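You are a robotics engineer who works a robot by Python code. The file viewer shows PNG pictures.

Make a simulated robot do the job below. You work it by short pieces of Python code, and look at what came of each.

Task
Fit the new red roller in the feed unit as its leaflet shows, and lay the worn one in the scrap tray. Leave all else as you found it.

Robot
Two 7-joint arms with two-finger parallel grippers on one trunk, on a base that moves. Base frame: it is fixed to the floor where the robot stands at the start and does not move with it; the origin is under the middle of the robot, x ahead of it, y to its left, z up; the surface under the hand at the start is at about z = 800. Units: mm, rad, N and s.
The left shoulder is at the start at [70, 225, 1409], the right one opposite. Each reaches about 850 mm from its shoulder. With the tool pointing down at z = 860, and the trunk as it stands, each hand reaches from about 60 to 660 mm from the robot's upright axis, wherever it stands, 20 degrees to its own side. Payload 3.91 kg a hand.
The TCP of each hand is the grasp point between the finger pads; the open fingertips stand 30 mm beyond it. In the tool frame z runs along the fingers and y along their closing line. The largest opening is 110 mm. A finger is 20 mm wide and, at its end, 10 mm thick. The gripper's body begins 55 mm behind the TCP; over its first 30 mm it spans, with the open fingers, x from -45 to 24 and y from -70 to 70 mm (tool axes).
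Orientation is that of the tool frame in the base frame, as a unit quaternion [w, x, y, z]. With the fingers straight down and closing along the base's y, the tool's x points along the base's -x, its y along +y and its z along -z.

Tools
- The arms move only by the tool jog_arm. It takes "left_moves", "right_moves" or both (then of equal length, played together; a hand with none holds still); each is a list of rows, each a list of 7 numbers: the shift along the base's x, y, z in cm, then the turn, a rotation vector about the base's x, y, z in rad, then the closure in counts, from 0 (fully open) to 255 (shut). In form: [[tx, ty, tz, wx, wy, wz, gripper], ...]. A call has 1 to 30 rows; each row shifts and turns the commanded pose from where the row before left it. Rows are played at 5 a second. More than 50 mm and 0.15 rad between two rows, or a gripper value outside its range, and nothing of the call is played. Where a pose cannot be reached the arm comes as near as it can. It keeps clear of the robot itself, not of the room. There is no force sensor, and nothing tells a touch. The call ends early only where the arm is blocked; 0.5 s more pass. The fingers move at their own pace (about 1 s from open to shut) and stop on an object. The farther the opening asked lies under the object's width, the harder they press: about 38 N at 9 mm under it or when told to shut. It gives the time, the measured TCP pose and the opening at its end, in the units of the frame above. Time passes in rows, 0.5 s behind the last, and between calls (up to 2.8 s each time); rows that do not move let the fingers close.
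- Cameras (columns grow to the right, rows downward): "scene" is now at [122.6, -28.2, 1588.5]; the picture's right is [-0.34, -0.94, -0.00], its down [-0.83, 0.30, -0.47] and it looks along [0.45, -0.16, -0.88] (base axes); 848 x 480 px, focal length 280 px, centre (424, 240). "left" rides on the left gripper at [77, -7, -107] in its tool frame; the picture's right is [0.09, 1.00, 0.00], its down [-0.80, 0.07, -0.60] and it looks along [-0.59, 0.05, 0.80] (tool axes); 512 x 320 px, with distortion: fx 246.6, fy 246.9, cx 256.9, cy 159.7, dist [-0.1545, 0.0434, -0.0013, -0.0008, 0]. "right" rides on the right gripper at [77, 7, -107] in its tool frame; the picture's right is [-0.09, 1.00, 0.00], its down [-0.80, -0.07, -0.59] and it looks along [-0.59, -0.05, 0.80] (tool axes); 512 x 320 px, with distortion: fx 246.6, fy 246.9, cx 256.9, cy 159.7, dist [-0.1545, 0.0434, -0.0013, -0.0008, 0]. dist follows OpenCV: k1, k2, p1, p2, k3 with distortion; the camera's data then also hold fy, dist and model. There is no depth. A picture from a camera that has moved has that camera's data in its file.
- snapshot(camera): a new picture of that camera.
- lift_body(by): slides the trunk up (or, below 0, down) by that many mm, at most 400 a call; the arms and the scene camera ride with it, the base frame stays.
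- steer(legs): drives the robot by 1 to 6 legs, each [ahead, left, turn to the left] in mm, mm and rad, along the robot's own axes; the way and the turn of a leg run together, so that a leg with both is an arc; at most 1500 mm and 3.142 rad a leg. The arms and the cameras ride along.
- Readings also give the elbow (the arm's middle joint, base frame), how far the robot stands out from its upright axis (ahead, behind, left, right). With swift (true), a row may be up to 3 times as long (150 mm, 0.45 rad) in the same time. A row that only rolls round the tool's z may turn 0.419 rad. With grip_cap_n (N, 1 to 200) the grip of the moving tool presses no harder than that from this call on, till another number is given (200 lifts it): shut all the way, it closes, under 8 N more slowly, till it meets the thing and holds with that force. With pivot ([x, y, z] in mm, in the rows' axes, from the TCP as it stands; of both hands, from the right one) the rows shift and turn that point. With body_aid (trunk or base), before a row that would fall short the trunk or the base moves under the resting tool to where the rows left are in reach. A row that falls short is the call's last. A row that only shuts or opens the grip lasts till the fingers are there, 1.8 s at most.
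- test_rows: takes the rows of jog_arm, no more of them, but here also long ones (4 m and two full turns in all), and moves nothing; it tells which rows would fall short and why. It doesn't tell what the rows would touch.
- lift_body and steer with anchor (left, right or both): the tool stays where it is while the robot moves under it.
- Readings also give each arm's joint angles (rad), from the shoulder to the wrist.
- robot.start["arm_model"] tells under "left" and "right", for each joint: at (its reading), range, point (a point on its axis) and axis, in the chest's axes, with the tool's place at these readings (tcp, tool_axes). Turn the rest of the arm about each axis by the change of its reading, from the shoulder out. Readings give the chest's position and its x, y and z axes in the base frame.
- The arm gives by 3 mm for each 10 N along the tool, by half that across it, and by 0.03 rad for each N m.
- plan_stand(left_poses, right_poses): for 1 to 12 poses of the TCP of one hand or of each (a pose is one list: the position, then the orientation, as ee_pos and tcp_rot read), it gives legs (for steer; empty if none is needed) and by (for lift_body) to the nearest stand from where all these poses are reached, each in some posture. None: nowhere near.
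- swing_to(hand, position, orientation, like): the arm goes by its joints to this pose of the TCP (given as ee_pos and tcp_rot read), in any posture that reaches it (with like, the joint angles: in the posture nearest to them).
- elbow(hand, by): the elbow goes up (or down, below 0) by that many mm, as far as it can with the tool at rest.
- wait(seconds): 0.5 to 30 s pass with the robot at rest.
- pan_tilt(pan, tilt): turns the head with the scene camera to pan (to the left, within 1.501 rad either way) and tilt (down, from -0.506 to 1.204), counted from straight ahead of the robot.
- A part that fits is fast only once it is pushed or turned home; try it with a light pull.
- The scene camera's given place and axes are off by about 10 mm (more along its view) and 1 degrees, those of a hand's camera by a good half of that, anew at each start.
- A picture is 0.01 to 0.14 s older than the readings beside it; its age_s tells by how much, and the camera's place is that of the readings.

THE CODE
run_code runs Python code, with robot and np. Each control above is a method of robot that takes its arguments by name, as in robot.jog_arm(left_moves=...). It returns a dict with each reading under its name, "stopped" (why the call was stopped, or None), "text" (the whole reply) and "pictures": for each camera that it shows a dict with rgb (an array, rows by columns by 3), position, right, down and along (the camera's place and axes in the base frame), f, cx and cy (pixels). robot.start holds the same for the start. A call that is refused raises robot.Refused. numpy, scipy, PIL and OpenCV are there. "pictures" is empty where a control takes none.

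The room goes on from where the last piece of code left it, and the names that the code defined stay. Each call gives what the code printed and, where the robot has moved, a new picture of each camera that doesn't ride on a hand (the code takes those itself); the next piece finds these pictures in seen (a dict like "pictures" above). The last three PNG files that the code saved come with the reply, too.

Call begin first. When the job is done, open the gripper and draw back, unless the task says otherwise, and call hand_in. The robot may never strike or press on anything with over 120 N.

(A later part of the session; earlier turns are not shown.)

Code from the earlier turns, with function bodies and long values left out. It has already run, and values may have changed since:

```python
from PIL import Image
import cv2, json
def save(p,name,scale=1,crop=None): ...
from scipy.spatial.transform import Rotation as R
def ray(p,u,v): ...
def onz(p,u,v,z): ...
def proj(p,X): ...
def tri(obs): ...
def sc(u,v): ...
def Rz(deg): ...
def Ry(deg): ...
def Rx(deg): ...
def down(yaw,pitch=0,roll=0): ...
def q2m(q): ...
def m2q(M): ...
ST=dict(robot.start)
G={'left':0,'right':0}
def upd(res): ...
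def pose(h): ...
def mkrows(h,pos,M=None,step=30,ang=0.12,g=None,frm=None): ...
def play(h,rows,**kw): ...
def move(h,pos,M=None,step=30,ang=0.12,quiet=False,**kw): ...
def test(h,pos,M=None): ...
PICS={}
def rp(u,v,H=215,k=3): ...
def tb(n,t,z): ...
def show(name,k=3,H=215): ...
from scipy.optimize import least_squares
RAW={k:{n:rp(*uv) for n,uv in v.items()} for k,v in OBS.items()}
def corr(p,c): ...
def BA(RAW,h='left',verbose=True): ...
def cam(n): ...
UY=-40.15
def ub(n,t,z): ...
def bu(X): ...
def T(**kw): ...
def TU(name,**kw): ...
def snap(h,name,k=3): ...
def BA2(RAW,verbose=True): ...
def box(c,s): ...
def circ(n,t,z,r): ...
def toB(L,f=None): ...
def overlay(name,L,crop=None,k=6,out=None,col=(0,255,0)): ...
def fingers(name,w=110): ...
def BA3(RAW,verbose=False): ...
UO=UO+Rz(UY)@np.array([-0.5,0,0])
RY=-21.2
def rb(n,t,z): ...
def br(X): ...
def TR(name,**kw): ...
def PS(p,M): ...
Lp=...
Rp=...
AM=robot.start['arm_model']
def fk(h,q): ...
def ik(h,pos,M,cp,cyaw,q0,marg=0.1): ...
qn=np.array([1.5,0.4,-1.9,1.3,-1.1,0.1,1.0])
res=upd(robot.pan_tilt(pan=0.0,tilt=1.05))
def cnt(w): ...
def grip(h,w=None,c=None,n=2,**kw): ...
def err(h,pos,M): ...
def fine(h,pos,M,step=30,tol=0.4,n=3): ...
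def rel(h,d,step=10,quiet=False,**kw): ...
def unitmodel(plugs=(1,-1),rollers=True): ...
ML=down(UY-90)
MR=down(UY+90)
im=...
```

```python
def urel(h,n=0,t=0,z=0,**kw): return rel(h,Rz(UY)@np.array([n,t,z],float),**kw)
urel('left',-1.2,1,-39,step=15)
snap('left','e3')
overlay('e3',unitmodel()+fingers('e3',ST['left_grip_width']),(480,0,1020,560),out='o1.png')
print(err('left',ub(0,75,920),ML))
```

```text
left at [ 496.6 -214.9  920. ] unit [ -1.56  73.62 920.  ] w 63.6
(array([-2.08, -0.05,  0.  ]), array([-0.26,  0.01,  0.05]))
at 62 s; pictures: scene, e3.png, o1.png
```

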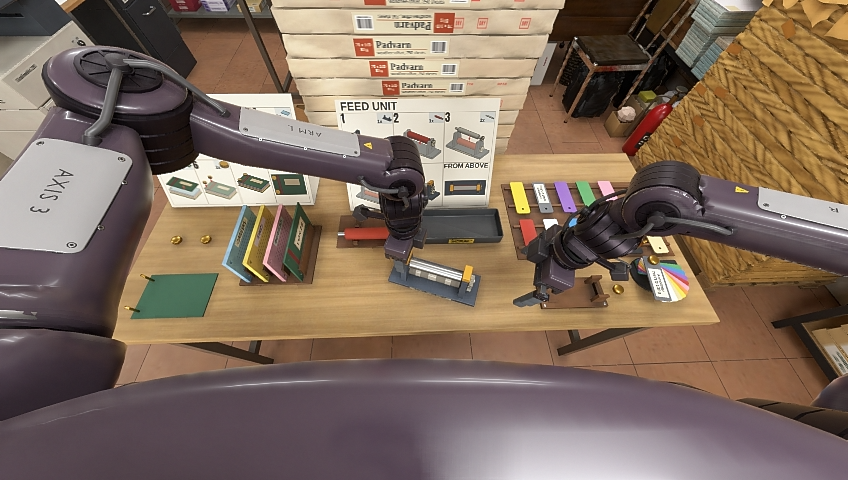

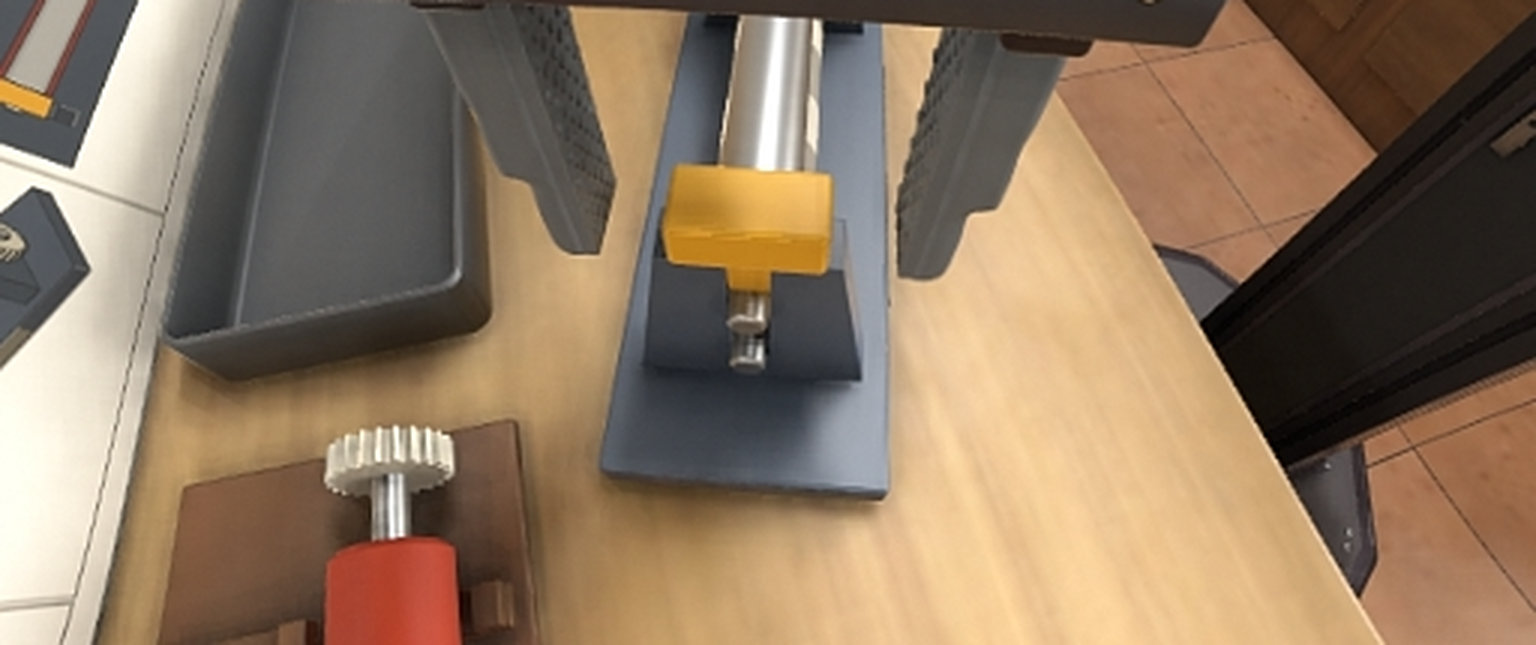

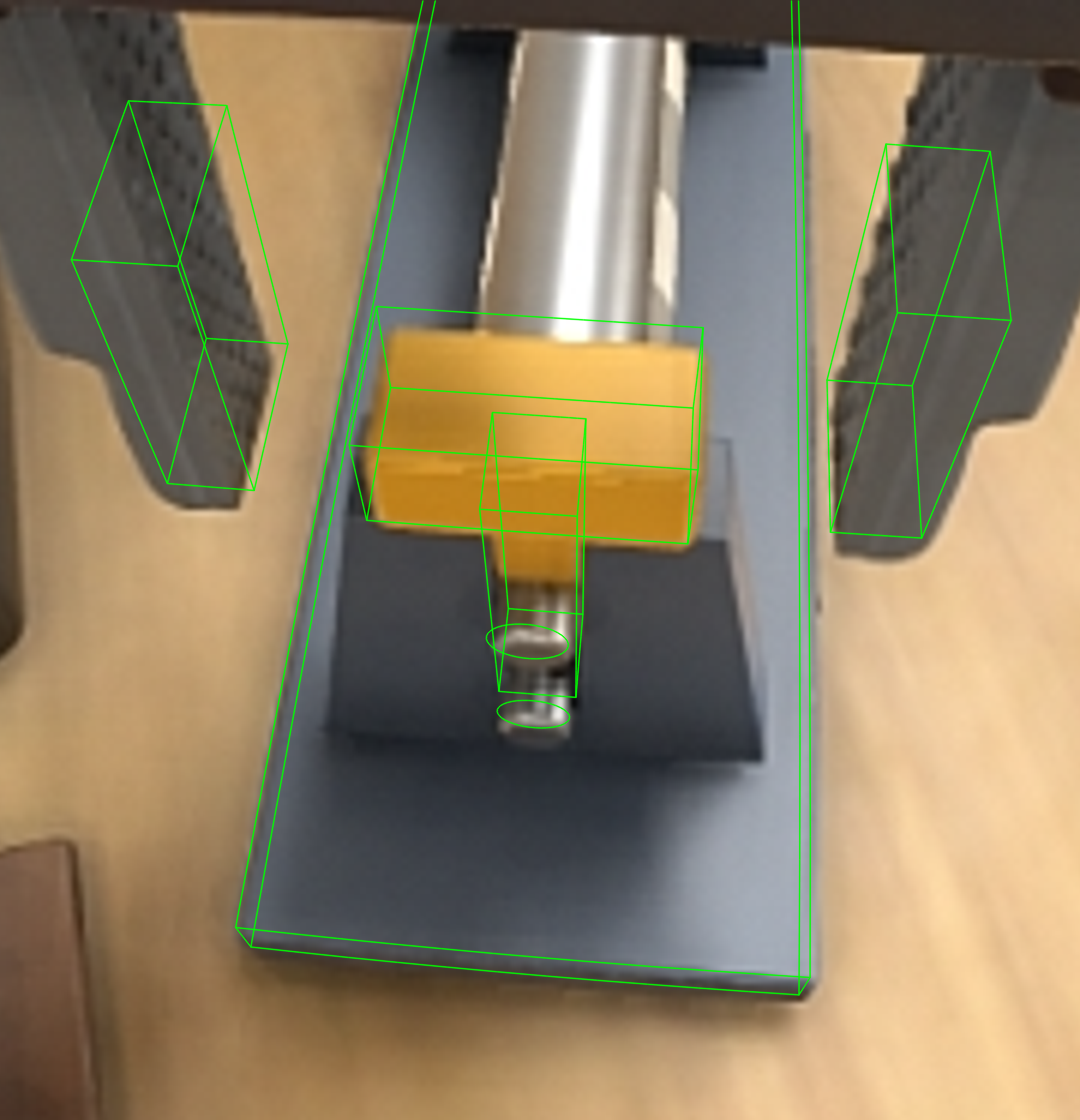

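```python
def mount(p):
    p0,M=p['tcp'];C=np.stack([p['right'],p['down'],p['along']],1)
    return M.T@(p['position']-p0),M.T@C
for n,p in PICS.items():
    if p.get('tcp') is not None and p['hand']!='scene':
        t,C=mount(p);print(n,p['hand'],t,np.round(C[:,2],4).tolist(),np.round(C[:,0],4).tolist())
for i in range(3):
    upd(robot.wait(seconds=0.5));print(bu(pose('left')[0]),ST['left_tcp_rot'],bu(pose('right')[0]))
    p=snap('left','tmp');print(mount(p)[0],p['position'])
```

```text
a1 left [  75.44   -6.64 -108.78] [-0.5901, 0.0518, 0.8057] [0.0877, 0.9962, 0.0003]
a2 left [  76.36   -6.97 -107.17] [-0.5926, 0.0515, 0.804] [0.0899, 0.9959, 0.0023]
a3 left [  77.17   -7.65 -106.41] [-0.5928, 0.0545, 0.8035] [0.0891, 0.996, -0.0019]
a4 left [  76.25   -7.75 -106.49] [-0.5935, 0.0528, 0.803] [0.0896, 0.996, 0.0008]
b0 left [  75.54   -6.82 -107.45] [-0.5904, 0.052, 0.8055] [0.0881, 0.9961, 0.0001]
b1 left [  75.77   -4.43 -108.05] [-0.5902, 0.0511, 0.8056] [0.0855, 0.9964, -0.0006]
b2 left [  76.51   -5.44 -107.66] [-0.5922, 0.0522, 0.8041] [0.0884, 0.9961, 0.0004]
c1 left [  77.49   -5.37 -107.29] [-0.5928, 0.0528, 0.8036] [0.0878, 0.9962, -0.0008]
c2 left [  77.24   -6.48 -106.84] [-0.5946, 0.0528, 0.8022] [0.0875, 0.9961, -0.0008]
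c3 left [  78.17   -4.68 -104.67] [-0.5924, 0.0532, 0.8038] [0.0899, 0.996, 0.0003]
c4 left [  78.71   -5.04 -108.97] [-0.5916, 0.0524, 0.8045] [0.0886, 0.996, 0.0003]
d1 right [  79.03    5.05 -106.87] [-0.5928, -0.0508, 0.8037] [-0.0863, 0.9963, -0.0007]
d2 right [  78.39    5.48 -104.74] [-0.5931, -0.0503, 0.8036] [-0.0889, 0.9961, -0.0031]
d3 right [  78.26    3.99 -105.67] [-0.5935, -0.0507, 0.8033] [-0.0886, 0.9961, -0.0026]
d4 right [  75.4     7.61 -106.61] [-0.5902, -0.0547, 0.8054] [-0.088, 0.9961, 0.0033]
d5 right [  77.24    6.79 -107.23] [-0.5918, -0.0536, 0.8043] [-0.0871, 0.9962, 0.0022]
e1 left [  78.43   -5.29 -107.69] [-0.5921, 0.0531, 0.8041] [0.0902, 0.9959, 0.0007]
e2 right [  76.88    4.76 -106.48] [-0.5939, -0.054, 0.8027] [-0.0883, 0.9962, 0.0017]
e3 left [  80.36   -5.2  -107.1 ] [-0.5922, 0.0509, 0.8041] [0.0881, 0.9961, 0.0019]
[ -1.66  73.28 920.1 ] [0.002, 0.907, 0.422, -0.002] [   0.74 -188.72  980.4 ]
[  80.18   -5.43 -107.24] [ 544.  -149.7 1026.9]
[ -1.66  73.28 920.2 ] [0.002, 0.907, 0.422, -0.002] [   0.74 -188.72  980.4 ]
[  80.18   -5.43 -107.24] [ 544.  -149.7 1027. ]
[ -1.66  73.28 920.2 ] [0.002, 0.907, 0.422, -0.002] [   0.74 -188.72  980.4 ]
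[  80.25   -5.35 -107.24] [ 544.1 -149.7 1027. ]
at 63 s; pictures: scene, tmp.png
```

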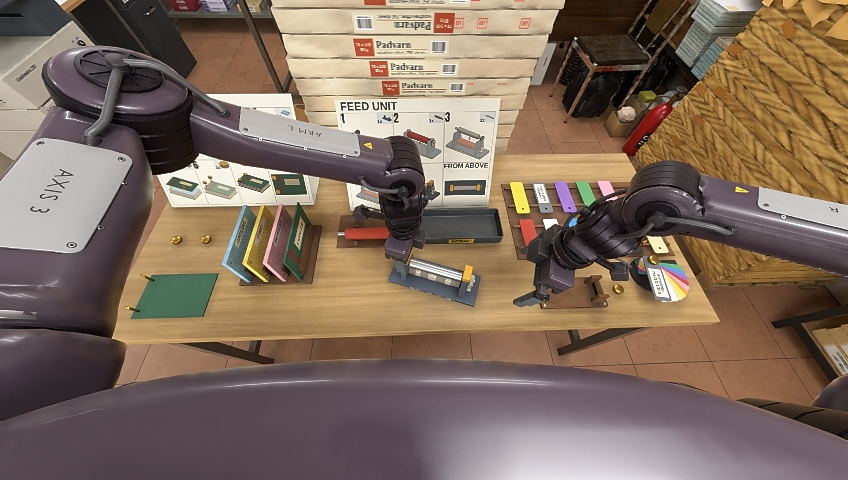

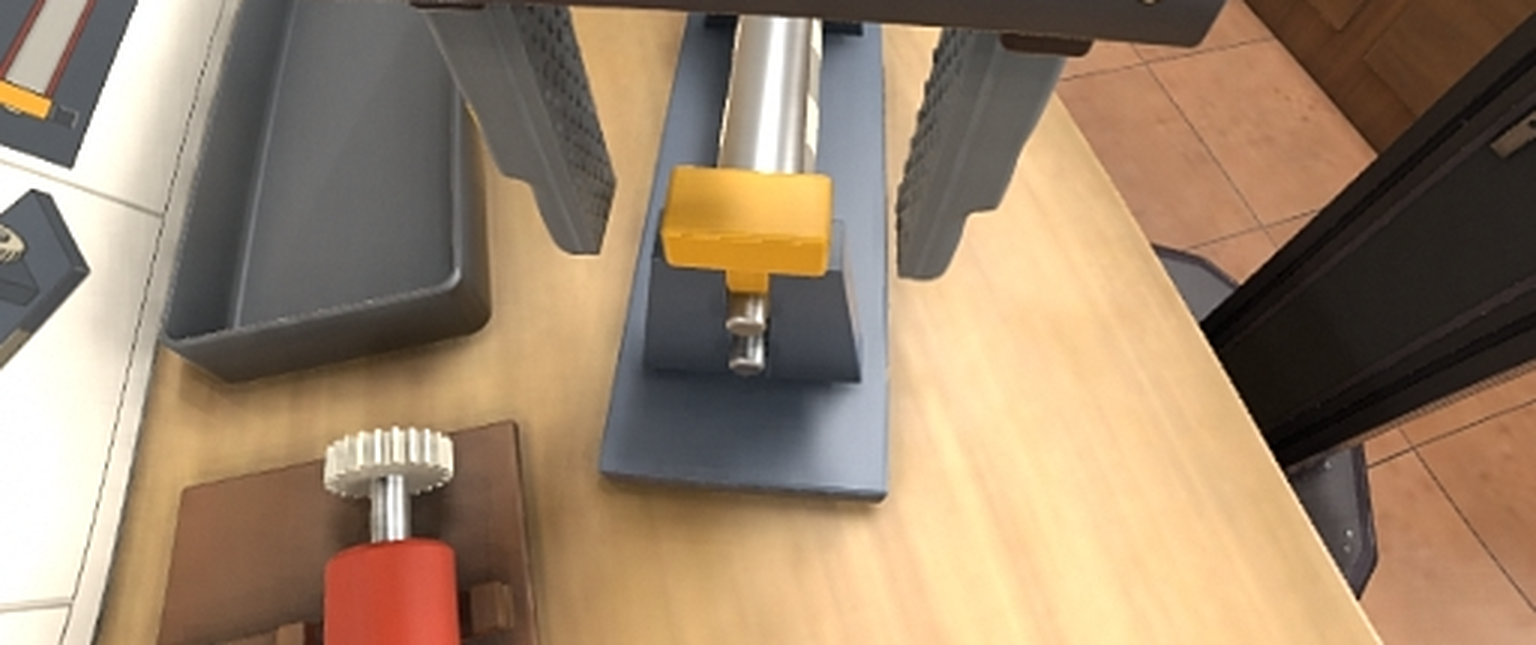

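```python
def nomC(s):
    al=np.array([-0.5923,0.0526*s,0.8040]);al/=np.linalg.norm(al)
    rt=np.array([0.0885*s,0.9961,0]);rt-=al*(rt@al);rt/=np.linalg.norm(rt)
    return np.stack([rt,np.cross(al,rt),al],1)
NOM={'left':(np.array([77,-6.8,-107.]),nomC(1)),'right':(np.array([77,6.8,-107.]),nomC(-1))}
def tcp_from(p):
    t,Cn=NOM[p['hand']];C=np.stack([p['right'],p['down'],p['along']],1)
    U,_,Vt=np.linalg.svd(C@Cn.T);M=U@Vt
    return p['position']-M@t,M
for n,p in PICS.items():
    if p['hand']!='scene': p['rd']=p.get('rd',p['tcp']); p['tcp']=tcp_from(p)
def snap(h,name,k=3,sh=True):
    p=robot.snapshot(camera=h)['pictures'][h]; PICS[name]=p; p['hand']=h
    if h!='scene':
        p['rd']=pose(h);p['tcp']=tcp_from(p)
        if sh: show(name,k)
    return p
def cpose(h): return snap(h,'_',sh=False)['tcp']
ADD={'FL':dict(e1=(875,521),e3=(888,490),e2=(661,72)),'BL':dict(e1=(625,503),e3=(601,470),e2=(791,66)),'FR':dict(e1=(873,34),e2=(653,377)),'BR':dict(e1=(708,25),e2=(857,361)),
'RFR':dict(e1=(551,457),e3=(517,419),e2=(842,85)),'RBR':dict(e1=(256,517),e3=(184,488))}
for k,v in ADD.items(): RAW[k].update({n:rp(*uv) for n,uv in v.items()})
P=BA3(RAW)
for k in ['FL','FR','BL','BR']: print(k,bu(P[k]))
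print(bu(PICS['e3']['tcp'][0]),bu(PICS['e1']['tcp'][0]))
im=np.hstack([overlay('e3',unitmodel()+fingers('e3',63.6),(520,0,980,560)),overlay('e1',unitmodel()+fingers('e1',63.6),(520,0,980,560))]);Image.fromarray(im).save('o1.png')
```

```text
cal [ 0.73 -0.34  0.27] [-1.9  -1.73 -9.07]
cal [ 0.46 -0.45 -0.63] [ 2.87  1.62 -0.12]
fing [ 8.58 29.11 -9.86 28.89 55.7 ] [-0.26  0.13  0.01  0.12 -0.42  0.32 -0.19 -0.86 -0.2  -0.01 -0.2   0.29 -0.09 -0.8   0.17  0.08] rms 0.552418303895121
FL [-41.29 113.52 814.12]
FR [ -40.67 -113.67  812.95]
BL [ 41.78 114.11 813.22]
BR [  43.06 -113.12  811.82]
[ -0.18  76.99 920.07] [  0.36  74.98 959.87]
at 63 s; pictures: o1.png
```

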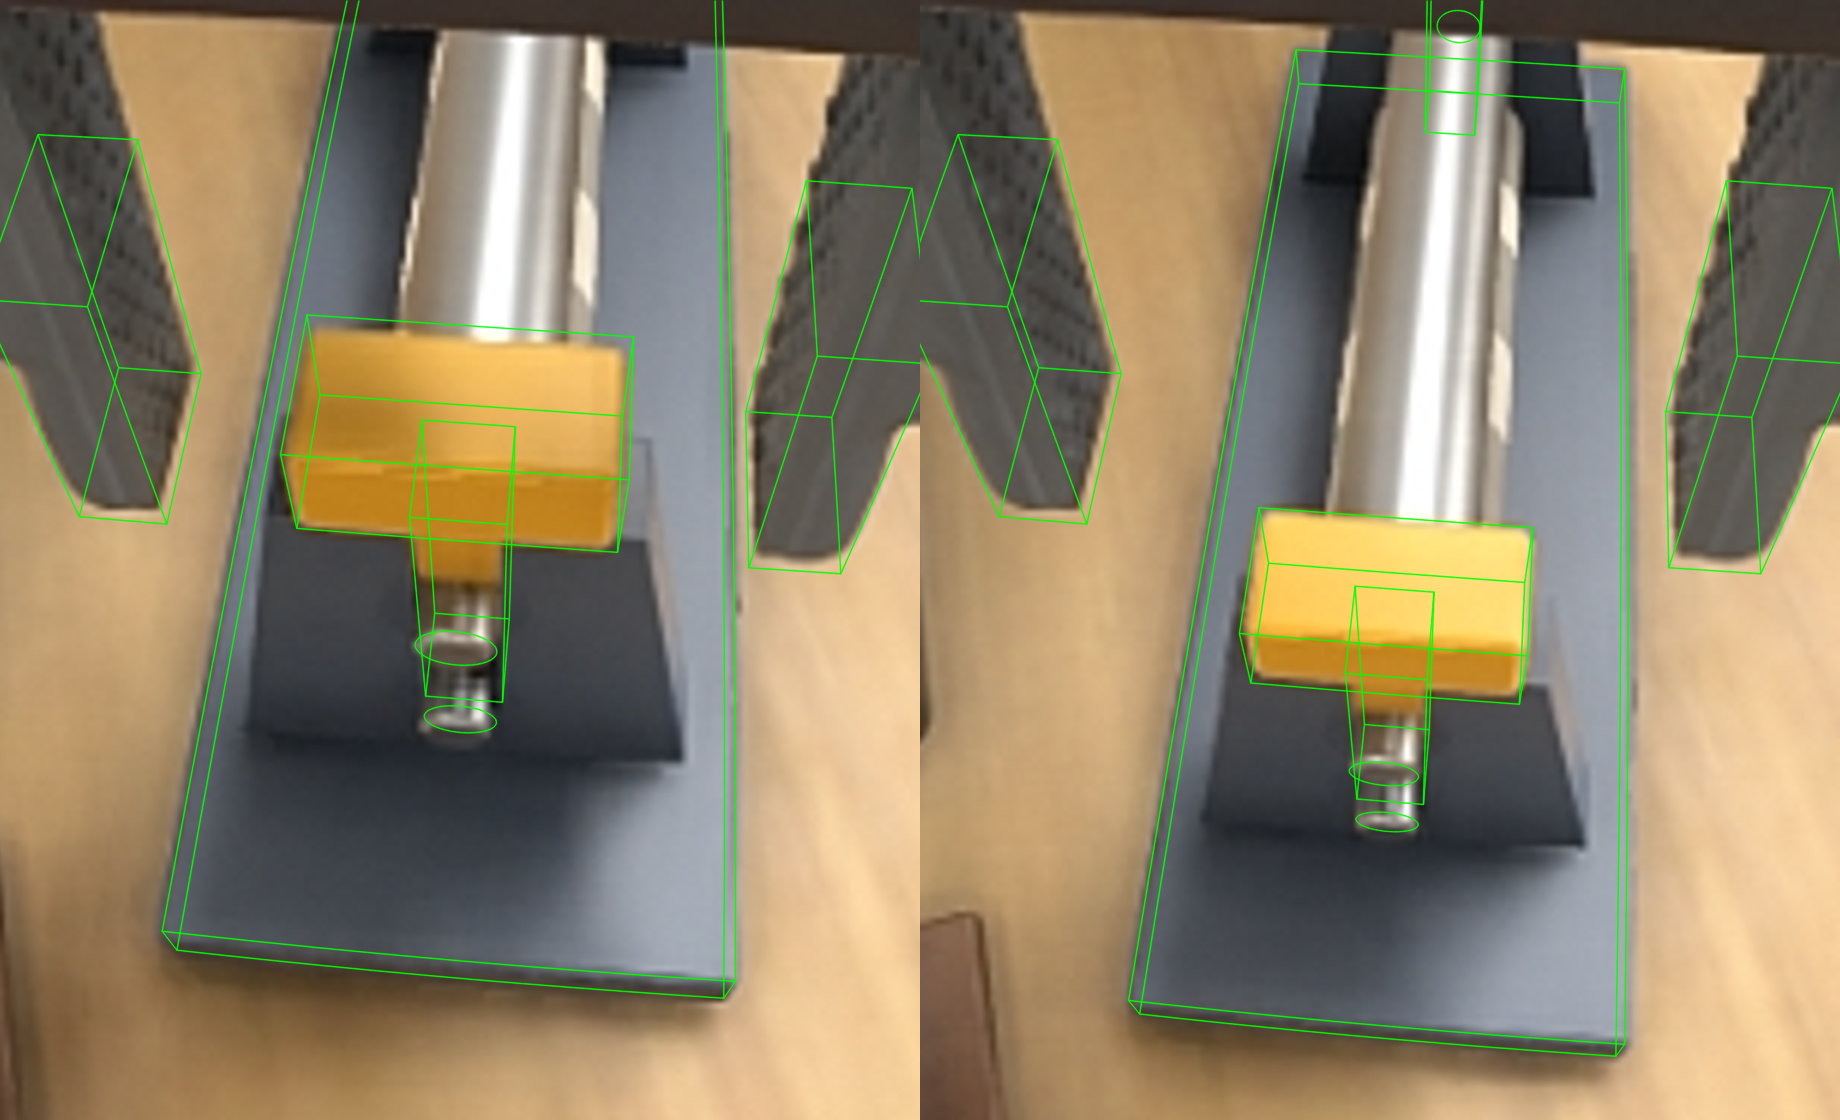

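```python
UO=UO+Rz(UY)@np.array([0.4,0,0])
def cfine(h,pos,M,step=30,tol=0.45,n=3,first=True):
    for i in range(n+1):
        frm=cpose(h)
        e=frm[0]-np.array(pos);a=np.degrees(R.from_matrix(frm[1]@M.T).as_rotvec())
        if i==n or (np.linalg.norm(e)<tol and np.linalg.norm(a)<0.25): break
        res=play(h,mkrows(h,pos,M,step,0.12,frm=frm)+[[0,0,0,0,0,0,G[h]]])
        if res.get('stopped'): break
    print(h,'cam-pose unit',bu(frm[0]),'err',e,'rot',a,'w',ST[h+'_grip_width'],'it',i)
def where(h):
    p,M=cpose(h);print(h,'cam-pose',p,'unit',bu(p),'tilt(unit axes)',Rz(-UY)@np.degrees(R.from_matrix(M@(ML if h=='left' else MR).T).as_rotvec()),'w',ST[h+'_grip_width'])
cfine('left',ub(0,75.5,919),ML)
grip('left',c=cnt(24),n=6);where('left')
snap('left','f0')
urel('left',0,0,5,step=1.5);where('left')
snap('left','f1');snap('right','f1r')
```

```text
left cam-pose unit [ -0.29  75.65 919.21] err [-0.12  0.3   0.21] rot [-0.18  0.27 -0.06] w 63.6 it 3
left width 35.0 at [ 497.6 -214.9  918.7]
left cam-pose [ 500.53 -213.95  918.24] unit [  0.44  76.88 918.24] tilt(unit axes) [-0.27  0.16  0.03] w 35.0
left at [ 496.8 -214.1  922.6] unit [ -2.32  74.36 922.6 ] w 35.0
left cam-pose [ 499.74 -214.02  923.4 ] unit [ -0.13  76.32 923.4 ] tilt(unit axes) [-0.15  0.06  0.06] w 35.0
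at 69 s; pictures: scene, f0.png, f1.png, f1r.png
```

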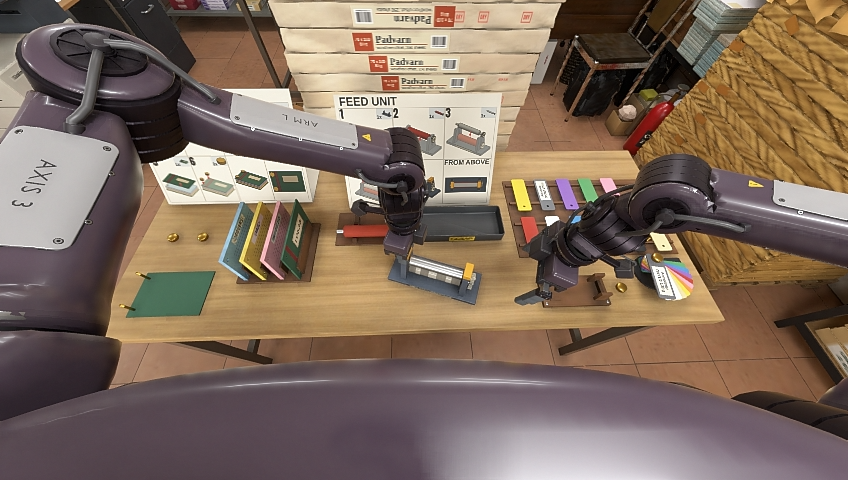

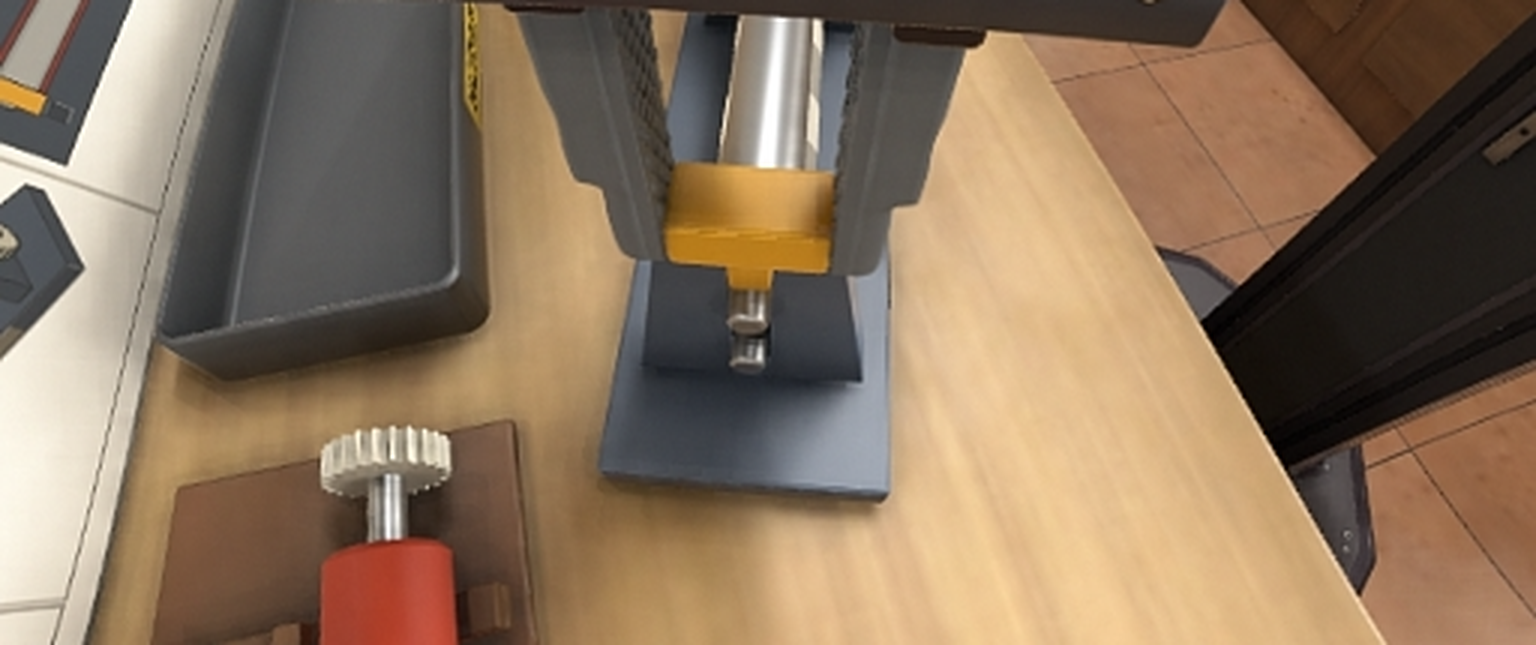

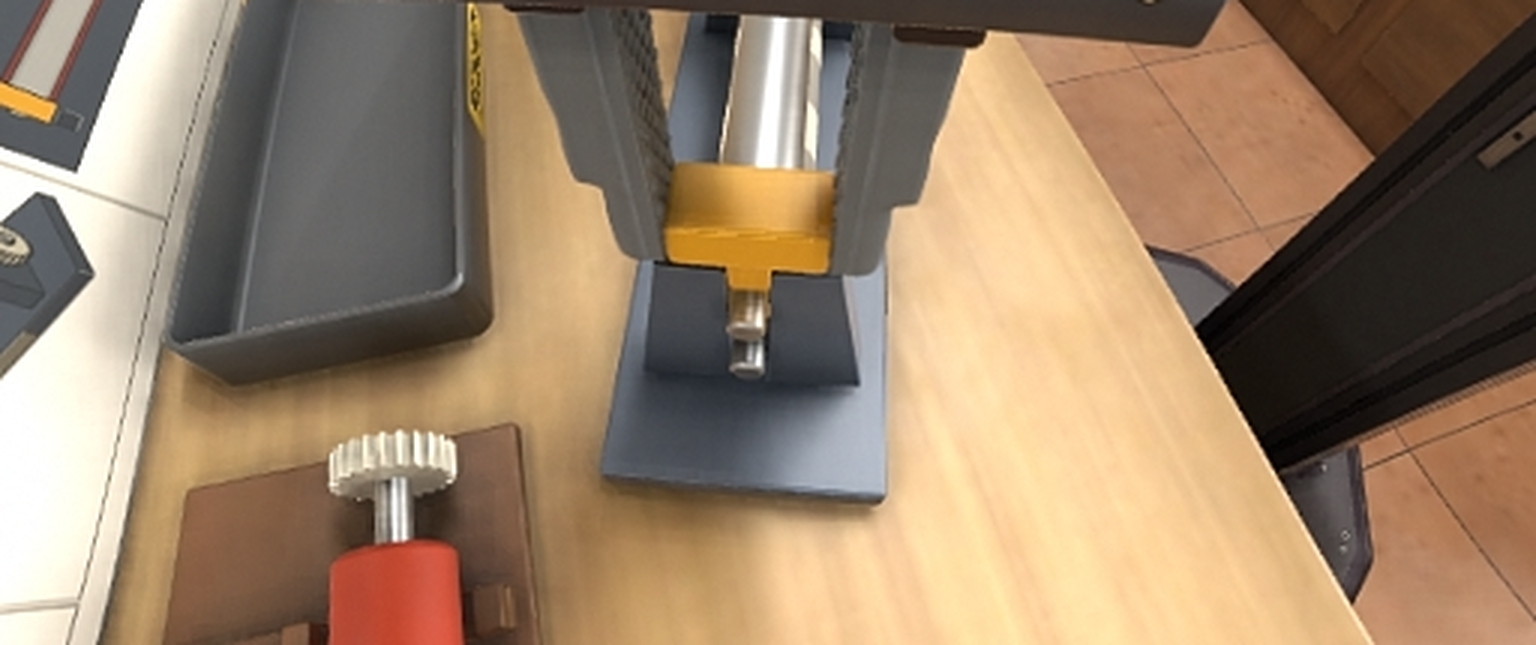

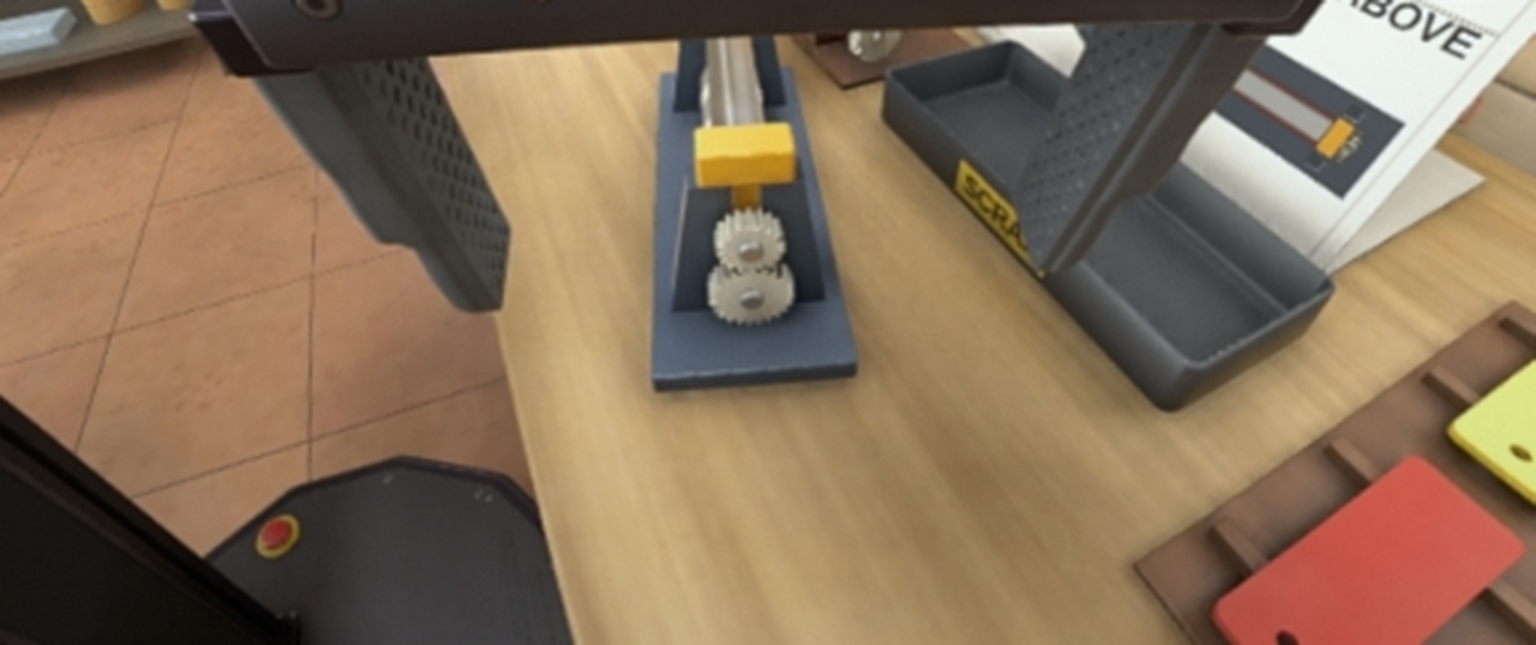

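```python
urel('left',0,0,12,step=3);where('left');snap('left','f2')
urel('left',0,0,30,step=10);where('left');snap('left','f3')
print(ST['chest position'])
im=np.hstack([overlay('f2',unitmodel((-1,)),(560,100,940,540)),overlay('f3',unitmodel((-1,)),(560,100,940,540))]);Image.fromarray(im).save('o1.png')
```

```text
left at [ 498.7 -213.4  935.1] unit [ -1.32  76.12 935.1 ] w 35.0
left cam-pose [ 498.69 -213.71  936.75] unit [ -1.13  75.88 936.75] tilt(unit axes) [-0.27  0.08 -0.02] w 35.0
left at [ 497.1 -213.7  965.4] unit [ -2.35  74.86 965.4 ] w 35.0
left cam-pose [ 498.08 -213.87  967.05] unit [ -1.49  75.36 967.05] tilt(unit axes) [-0.26  0.03 -0.01] w 35.0
[92.0, -71.8, 1306.8]
at 71 s; pictures: scene, f2.png, f3.png, o1.png
```

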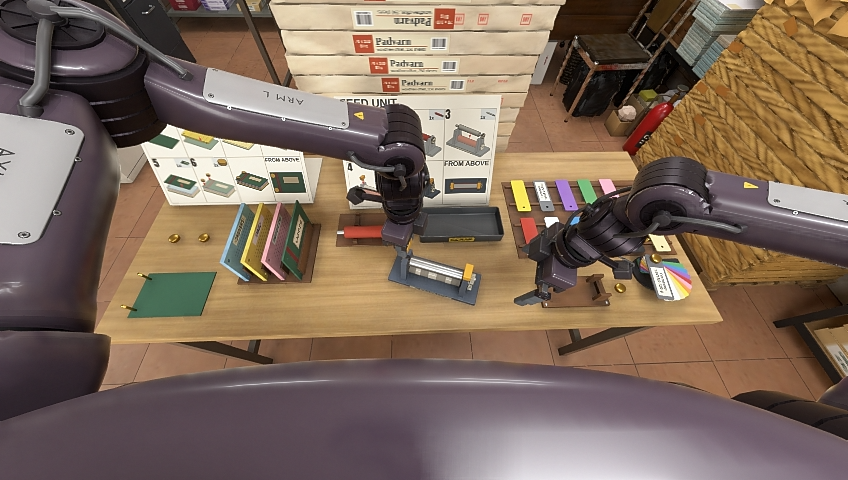

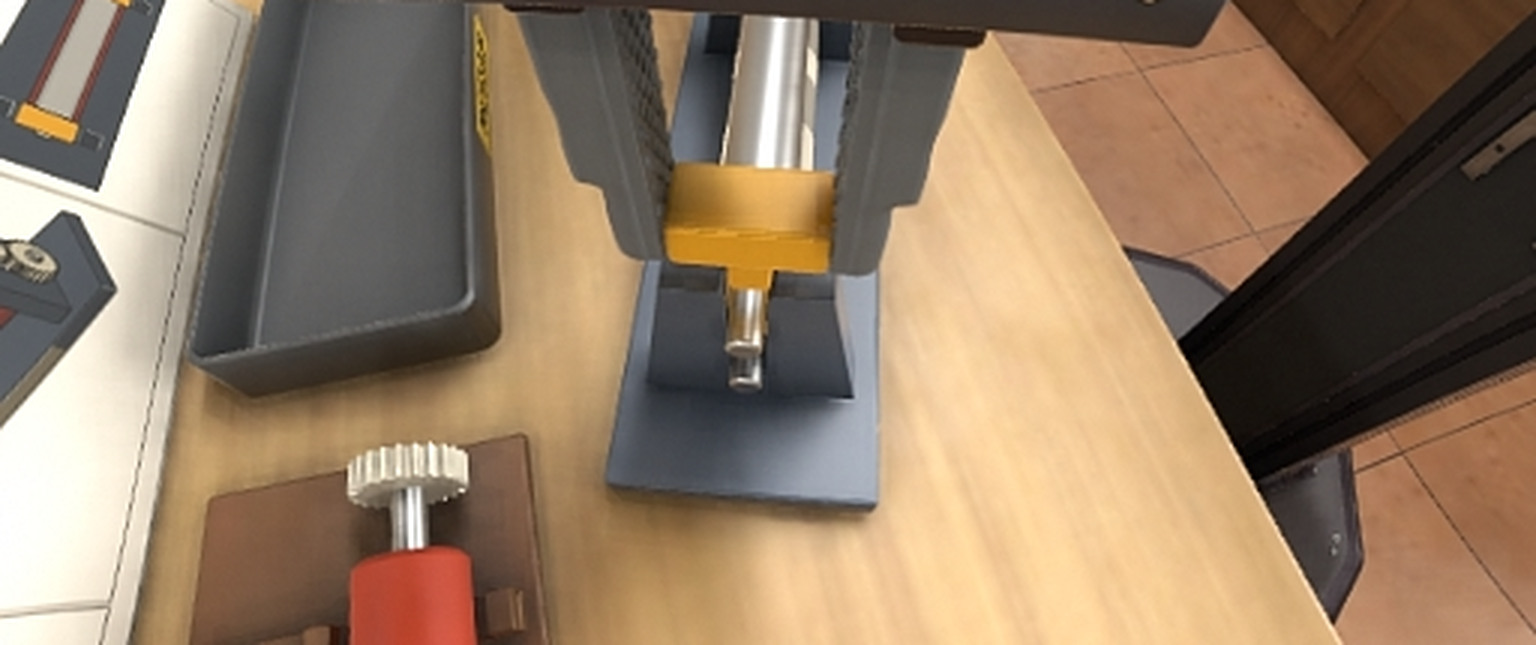

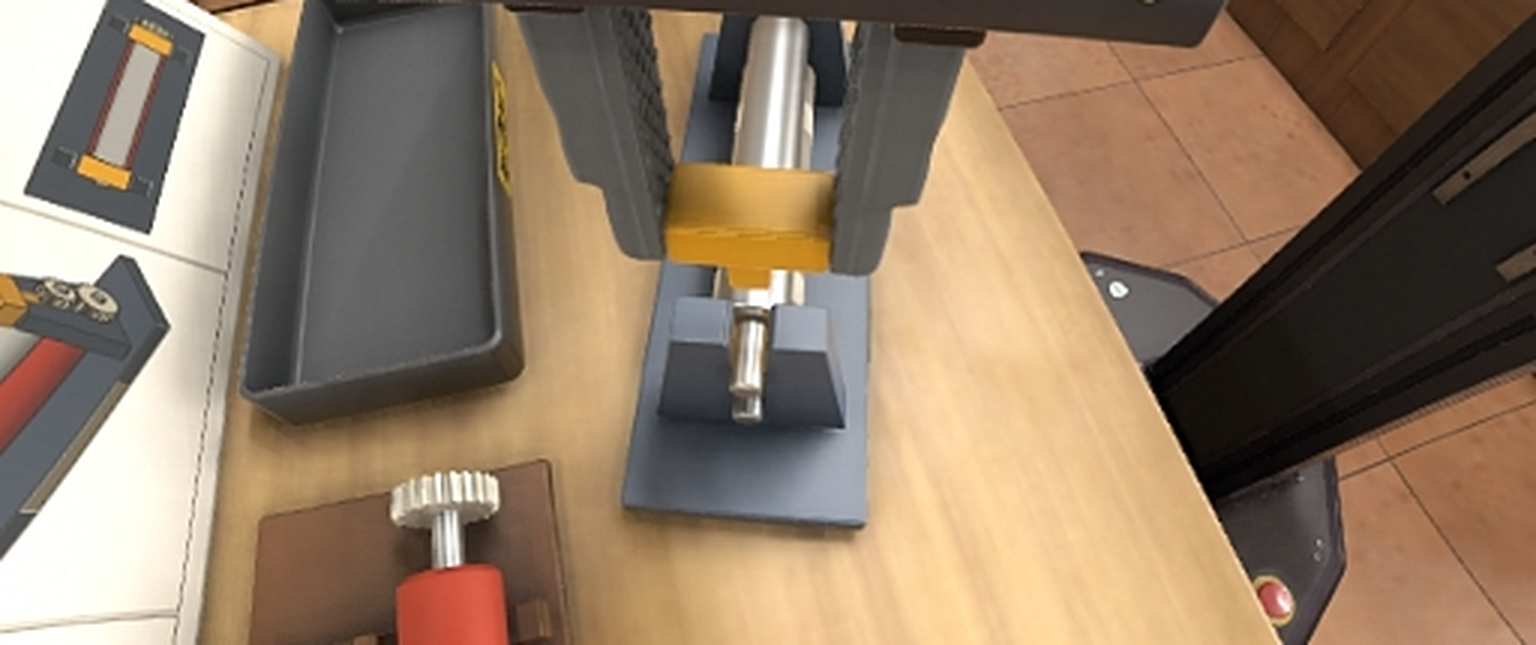

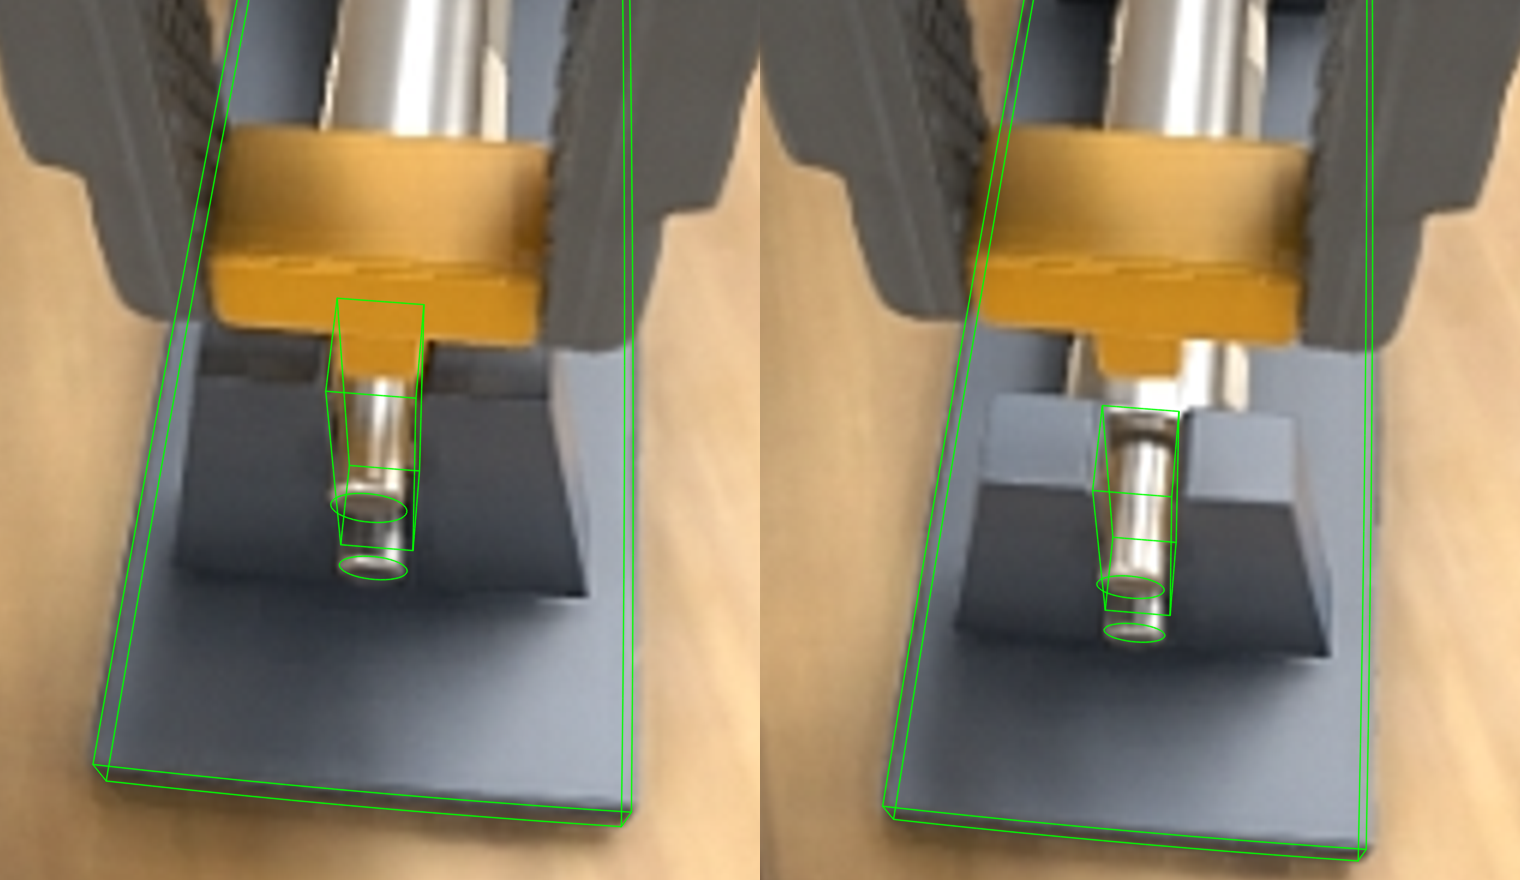

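```python
from scipy.ndimage import map_coordinates,gaussian_filter
def ortho(n,z,n0,n1,t0,t1):
    N,Tt=np.meshgrid(np.arange(n0,n1,1.),np.arange(t0,t1,1.),indexing='ij')
    X=np.stack([N,Tt,0*N+z],-1).reshape(-1,3)@Rz(-21).T
    uv=proj(cam(n),X);g=PICS[n]['rgb'].astype(float).mean(2)
    im=map_coordinates(g,[uv[:,1],uv[:,0]],order=1,cval=np.nan).reshape(N.shape)
    return gaussian_filter(im,1)-gaussian_filter(im,6)
for a,b,reg in [('b1','c4',(440,500,60,160)),('b2','c4',(440,500,60,160)),('b0','c4',(520,580,90,170)),('b1','c4',(520,580,90,170)),('b0','b2',(520,580,90,170))]:
    sc_=[]
    zs=np.arange(790,812,1.)
    for z in zs:
        A=ortho(a,z,*reg);B=ortho(b,z,*reg);sc_.append(np.corrcoef(A.ravel(),B.ravel())[0,1])
    print(a,b,zs[np.nanargmax(sc_)] if np.isfinite(sc_).any() else None,np.round(sc_,2)[::2])
def intool(name,U,V,x):
    p=cam(name);p0,M=p['tcp'];o,d=ray(p,*rp(U,V));o=M.T@(o-p0);d=M.T@d
    return o+d*(x-o[0])/d[0]
print('head top edge',intool('f3',750,233,7),'head bottom',intool('f3',750,268,7),'stem',intool('f3',750,288,4.5),intool('f3',750,288,3.5),intool('f3',750,288,6))
```

```text
b1 c4 None [nan nan nan nan nan nan nan nan nan nan nan]
b2 c4 None [nan nan nan nan nan nan nan nan nan nan nan]
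b0 c4 802.0 [0.25 0.38 0.54 0.69 0.82 0.89 0.91 0.87 0.78 0.67 0.54]
b1 c4 802.0 [0.03 0.08 0.19 0.39 0.65 0.87 0.93 0.81 0.6  0.4  0.26]
b0 b2 799.0 [0.19 0.29 0.47 0.66 0.8  0.77 0.61 0.41 0.27 0.21 0.2 ]
head top edge [ 7.   -0.48 17.79] head bottom [ 7.   -0.27 33.11] stem [ 4.5   0.16 48.2 ] [ 3.5   0.28 50.24] [ 6.   -0.02 45.14]
at 71 s; pictures: none, as the robot has not moved
```

```python
SP1=tb(465,120,0); print(SP1,bu(SP1))
test('left',SP1+[0,0,967],ML)
move('left',SP1+[0,0,967],ML)
move('left',SP1+[0,0,870],ML)
cfine('left',SP1+[0,0,853],ML,step=6,tol=0.8,n=2)
snap('left','g0')
for i in range(3):
    rel('left',[0,0,-1.5],quiet=True); p=cpose('left')[0]; print(p,pose('left')[0])
snap('left','g1')
```

```text
[477.12 -54.61   0.  ] [-120.2   183.58    0.  ]
every row is in reach
left at [477.1 -54.8 967.2] err [-0.02 -0.19  0.2 ] rot err deg [ 0.14 -0.31  0.2 ] w 35.0
left at [479.  -55.8 872. ] err [ 1.88 -1.19  2.  ] rot err deg [-0.36 -0.04 -0.16] w 35.0
left cam-pose unit [-121.71  183.76  853.89] err [-1.04  1.11  0.89] rot [ 0.33 -0.05 -0.15] w 35.0 it 2
[476.67 -54.43 851.27] [475.4 -53.9 851.2]
[477.28 -54.19 848.51] [474.8 -55.1 849.4]
[475.86 -53.34 849.43] [476.  -53.6 849.2]
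at 79 s; pictures: scene, g0.png, g1.png
```

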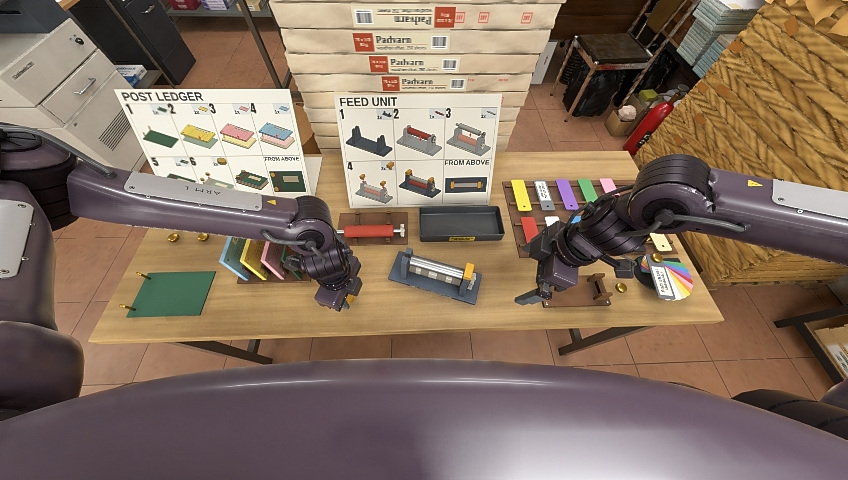

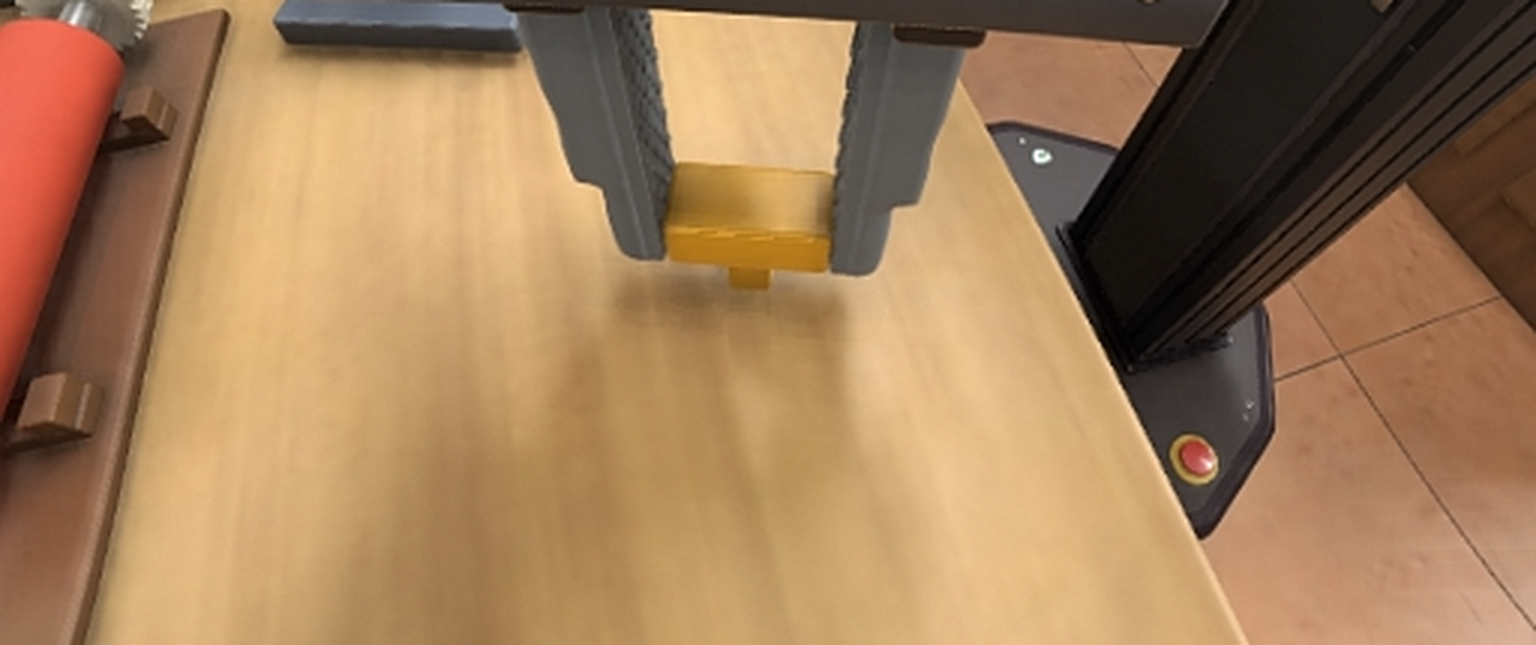

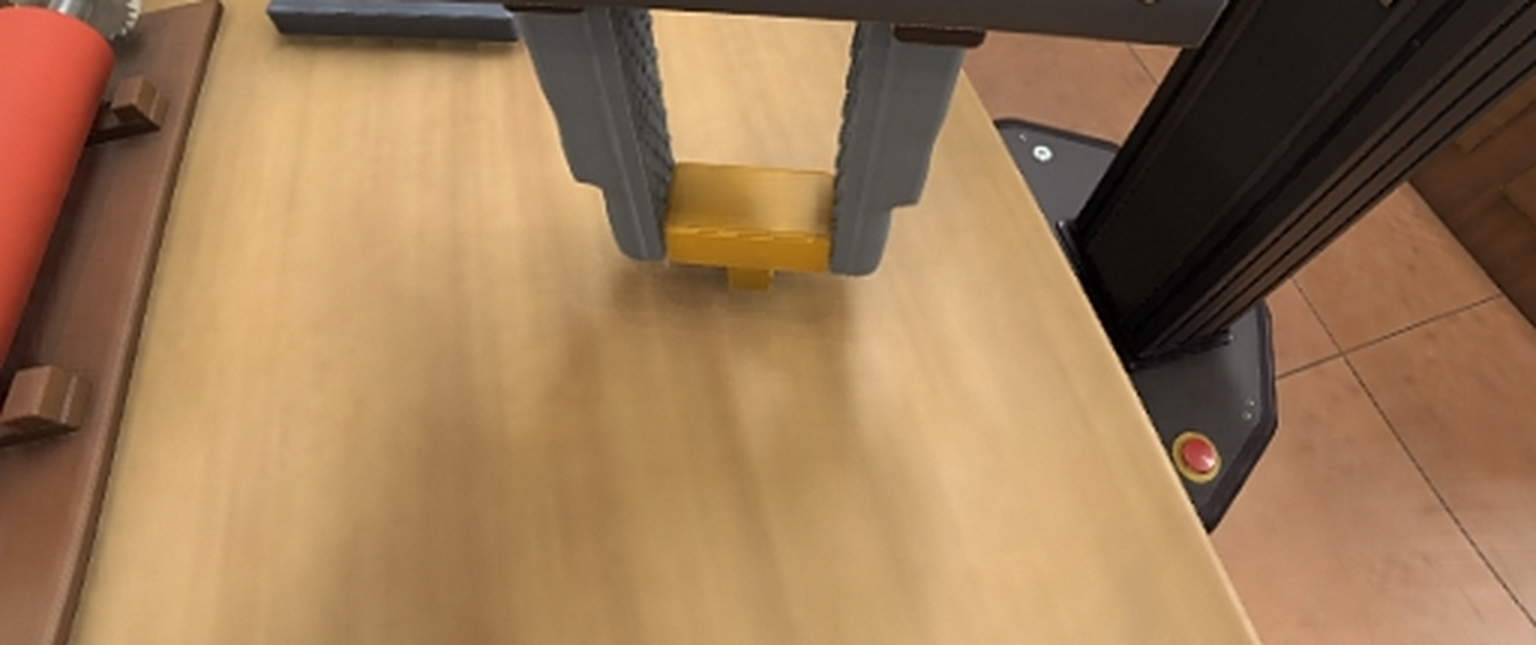

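```python
def flow(a,b,pts):
    A=cv2.cvtColor(PICS[a]['rgb'],cv2.COLOR_RGB2GRAY);B=cv2.cvtColor(PICS[b]['rgb'],cv2.COLOR_RGB2GRAY)
    def nz(I):
        I=I.astype(np.float32);return np.clip(128+2*(I-cv2.GaussianBlur(I,(0,0),8)),0,255).astype(np.uint8)
    p=np.array([rp(*x) for x in pts],np.float32).reshape(-1,1,2)
    q,st,_=cv2.calcOpticalFlowPyrLK(nz(A),nz(B),p,None,winSize=(17,17),maxLevel=2)
    return -3*(q-p)[:,0]
pts=[(60,400),(140,100),(280,25),(1195,458)]
print(flow('g0','g1',pts).ravel())
prev='g1'
for i in range(2):
    rel('left',[0,0,-1.2],quiet=True);upd(robot.wait(seconds=0.5)); n='g%d'%(i+2);p=snap('left',n,sh=False); print(p['tcp'][0],pose('left')[0],flow(prev,n,pts).ravel());prev=n
```

```text
[-15.05  -6.89  -9.66 -10.45  -6.19  -9.88   2.6   -2.64]
[475.88 -53.29 849.35] [476.1 -53.6 849.1] [0.01 0.43 0.13 0.61 0.19 0.6  0.65 0.39]
[475.87 -53.29 849.35] [476.1 -53.6 849.1] [ 0.01 -0.19  0.15 -0.16  0.05 -0.13  0.14  0.08]
at 80 s; pictures: scene
```

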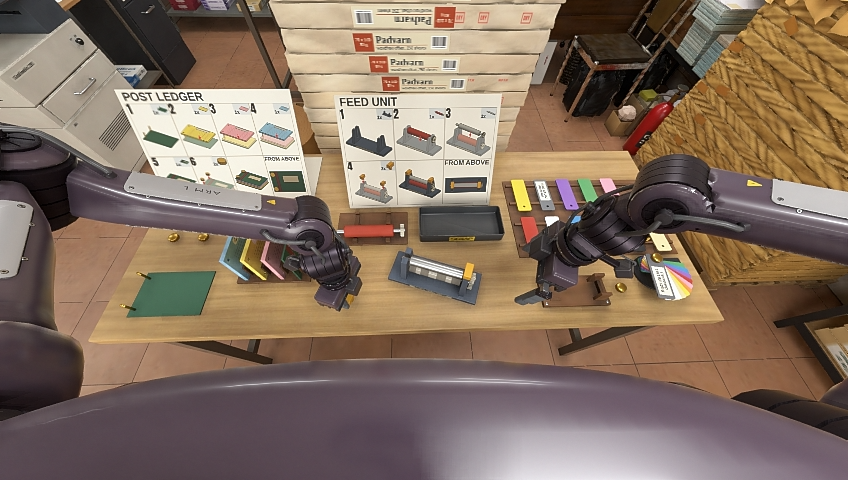

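```python
rel('left',[0,0,2.0])
PL1=cpose('left')
grip('left',w=40,n=4);grip('left',w=60,n=3)
snap('left','g4')
rel('left',[0,0,50],step=12);snap('left','g5')
```

```text
left at [476.1 -53.6 849.2] unit [-121.63  183.7   849.2 ] w 35.0
left width 39.8 at [475.  -54.5 847.4]
left width 59.9 at [475.2 -54.1 847. ]
left at [474.9 -54.3 896.9] unit [-122.1   182.39  896.9 ] w 59.9
at 85 s; pictures: scene, g4.png, g5.png
```

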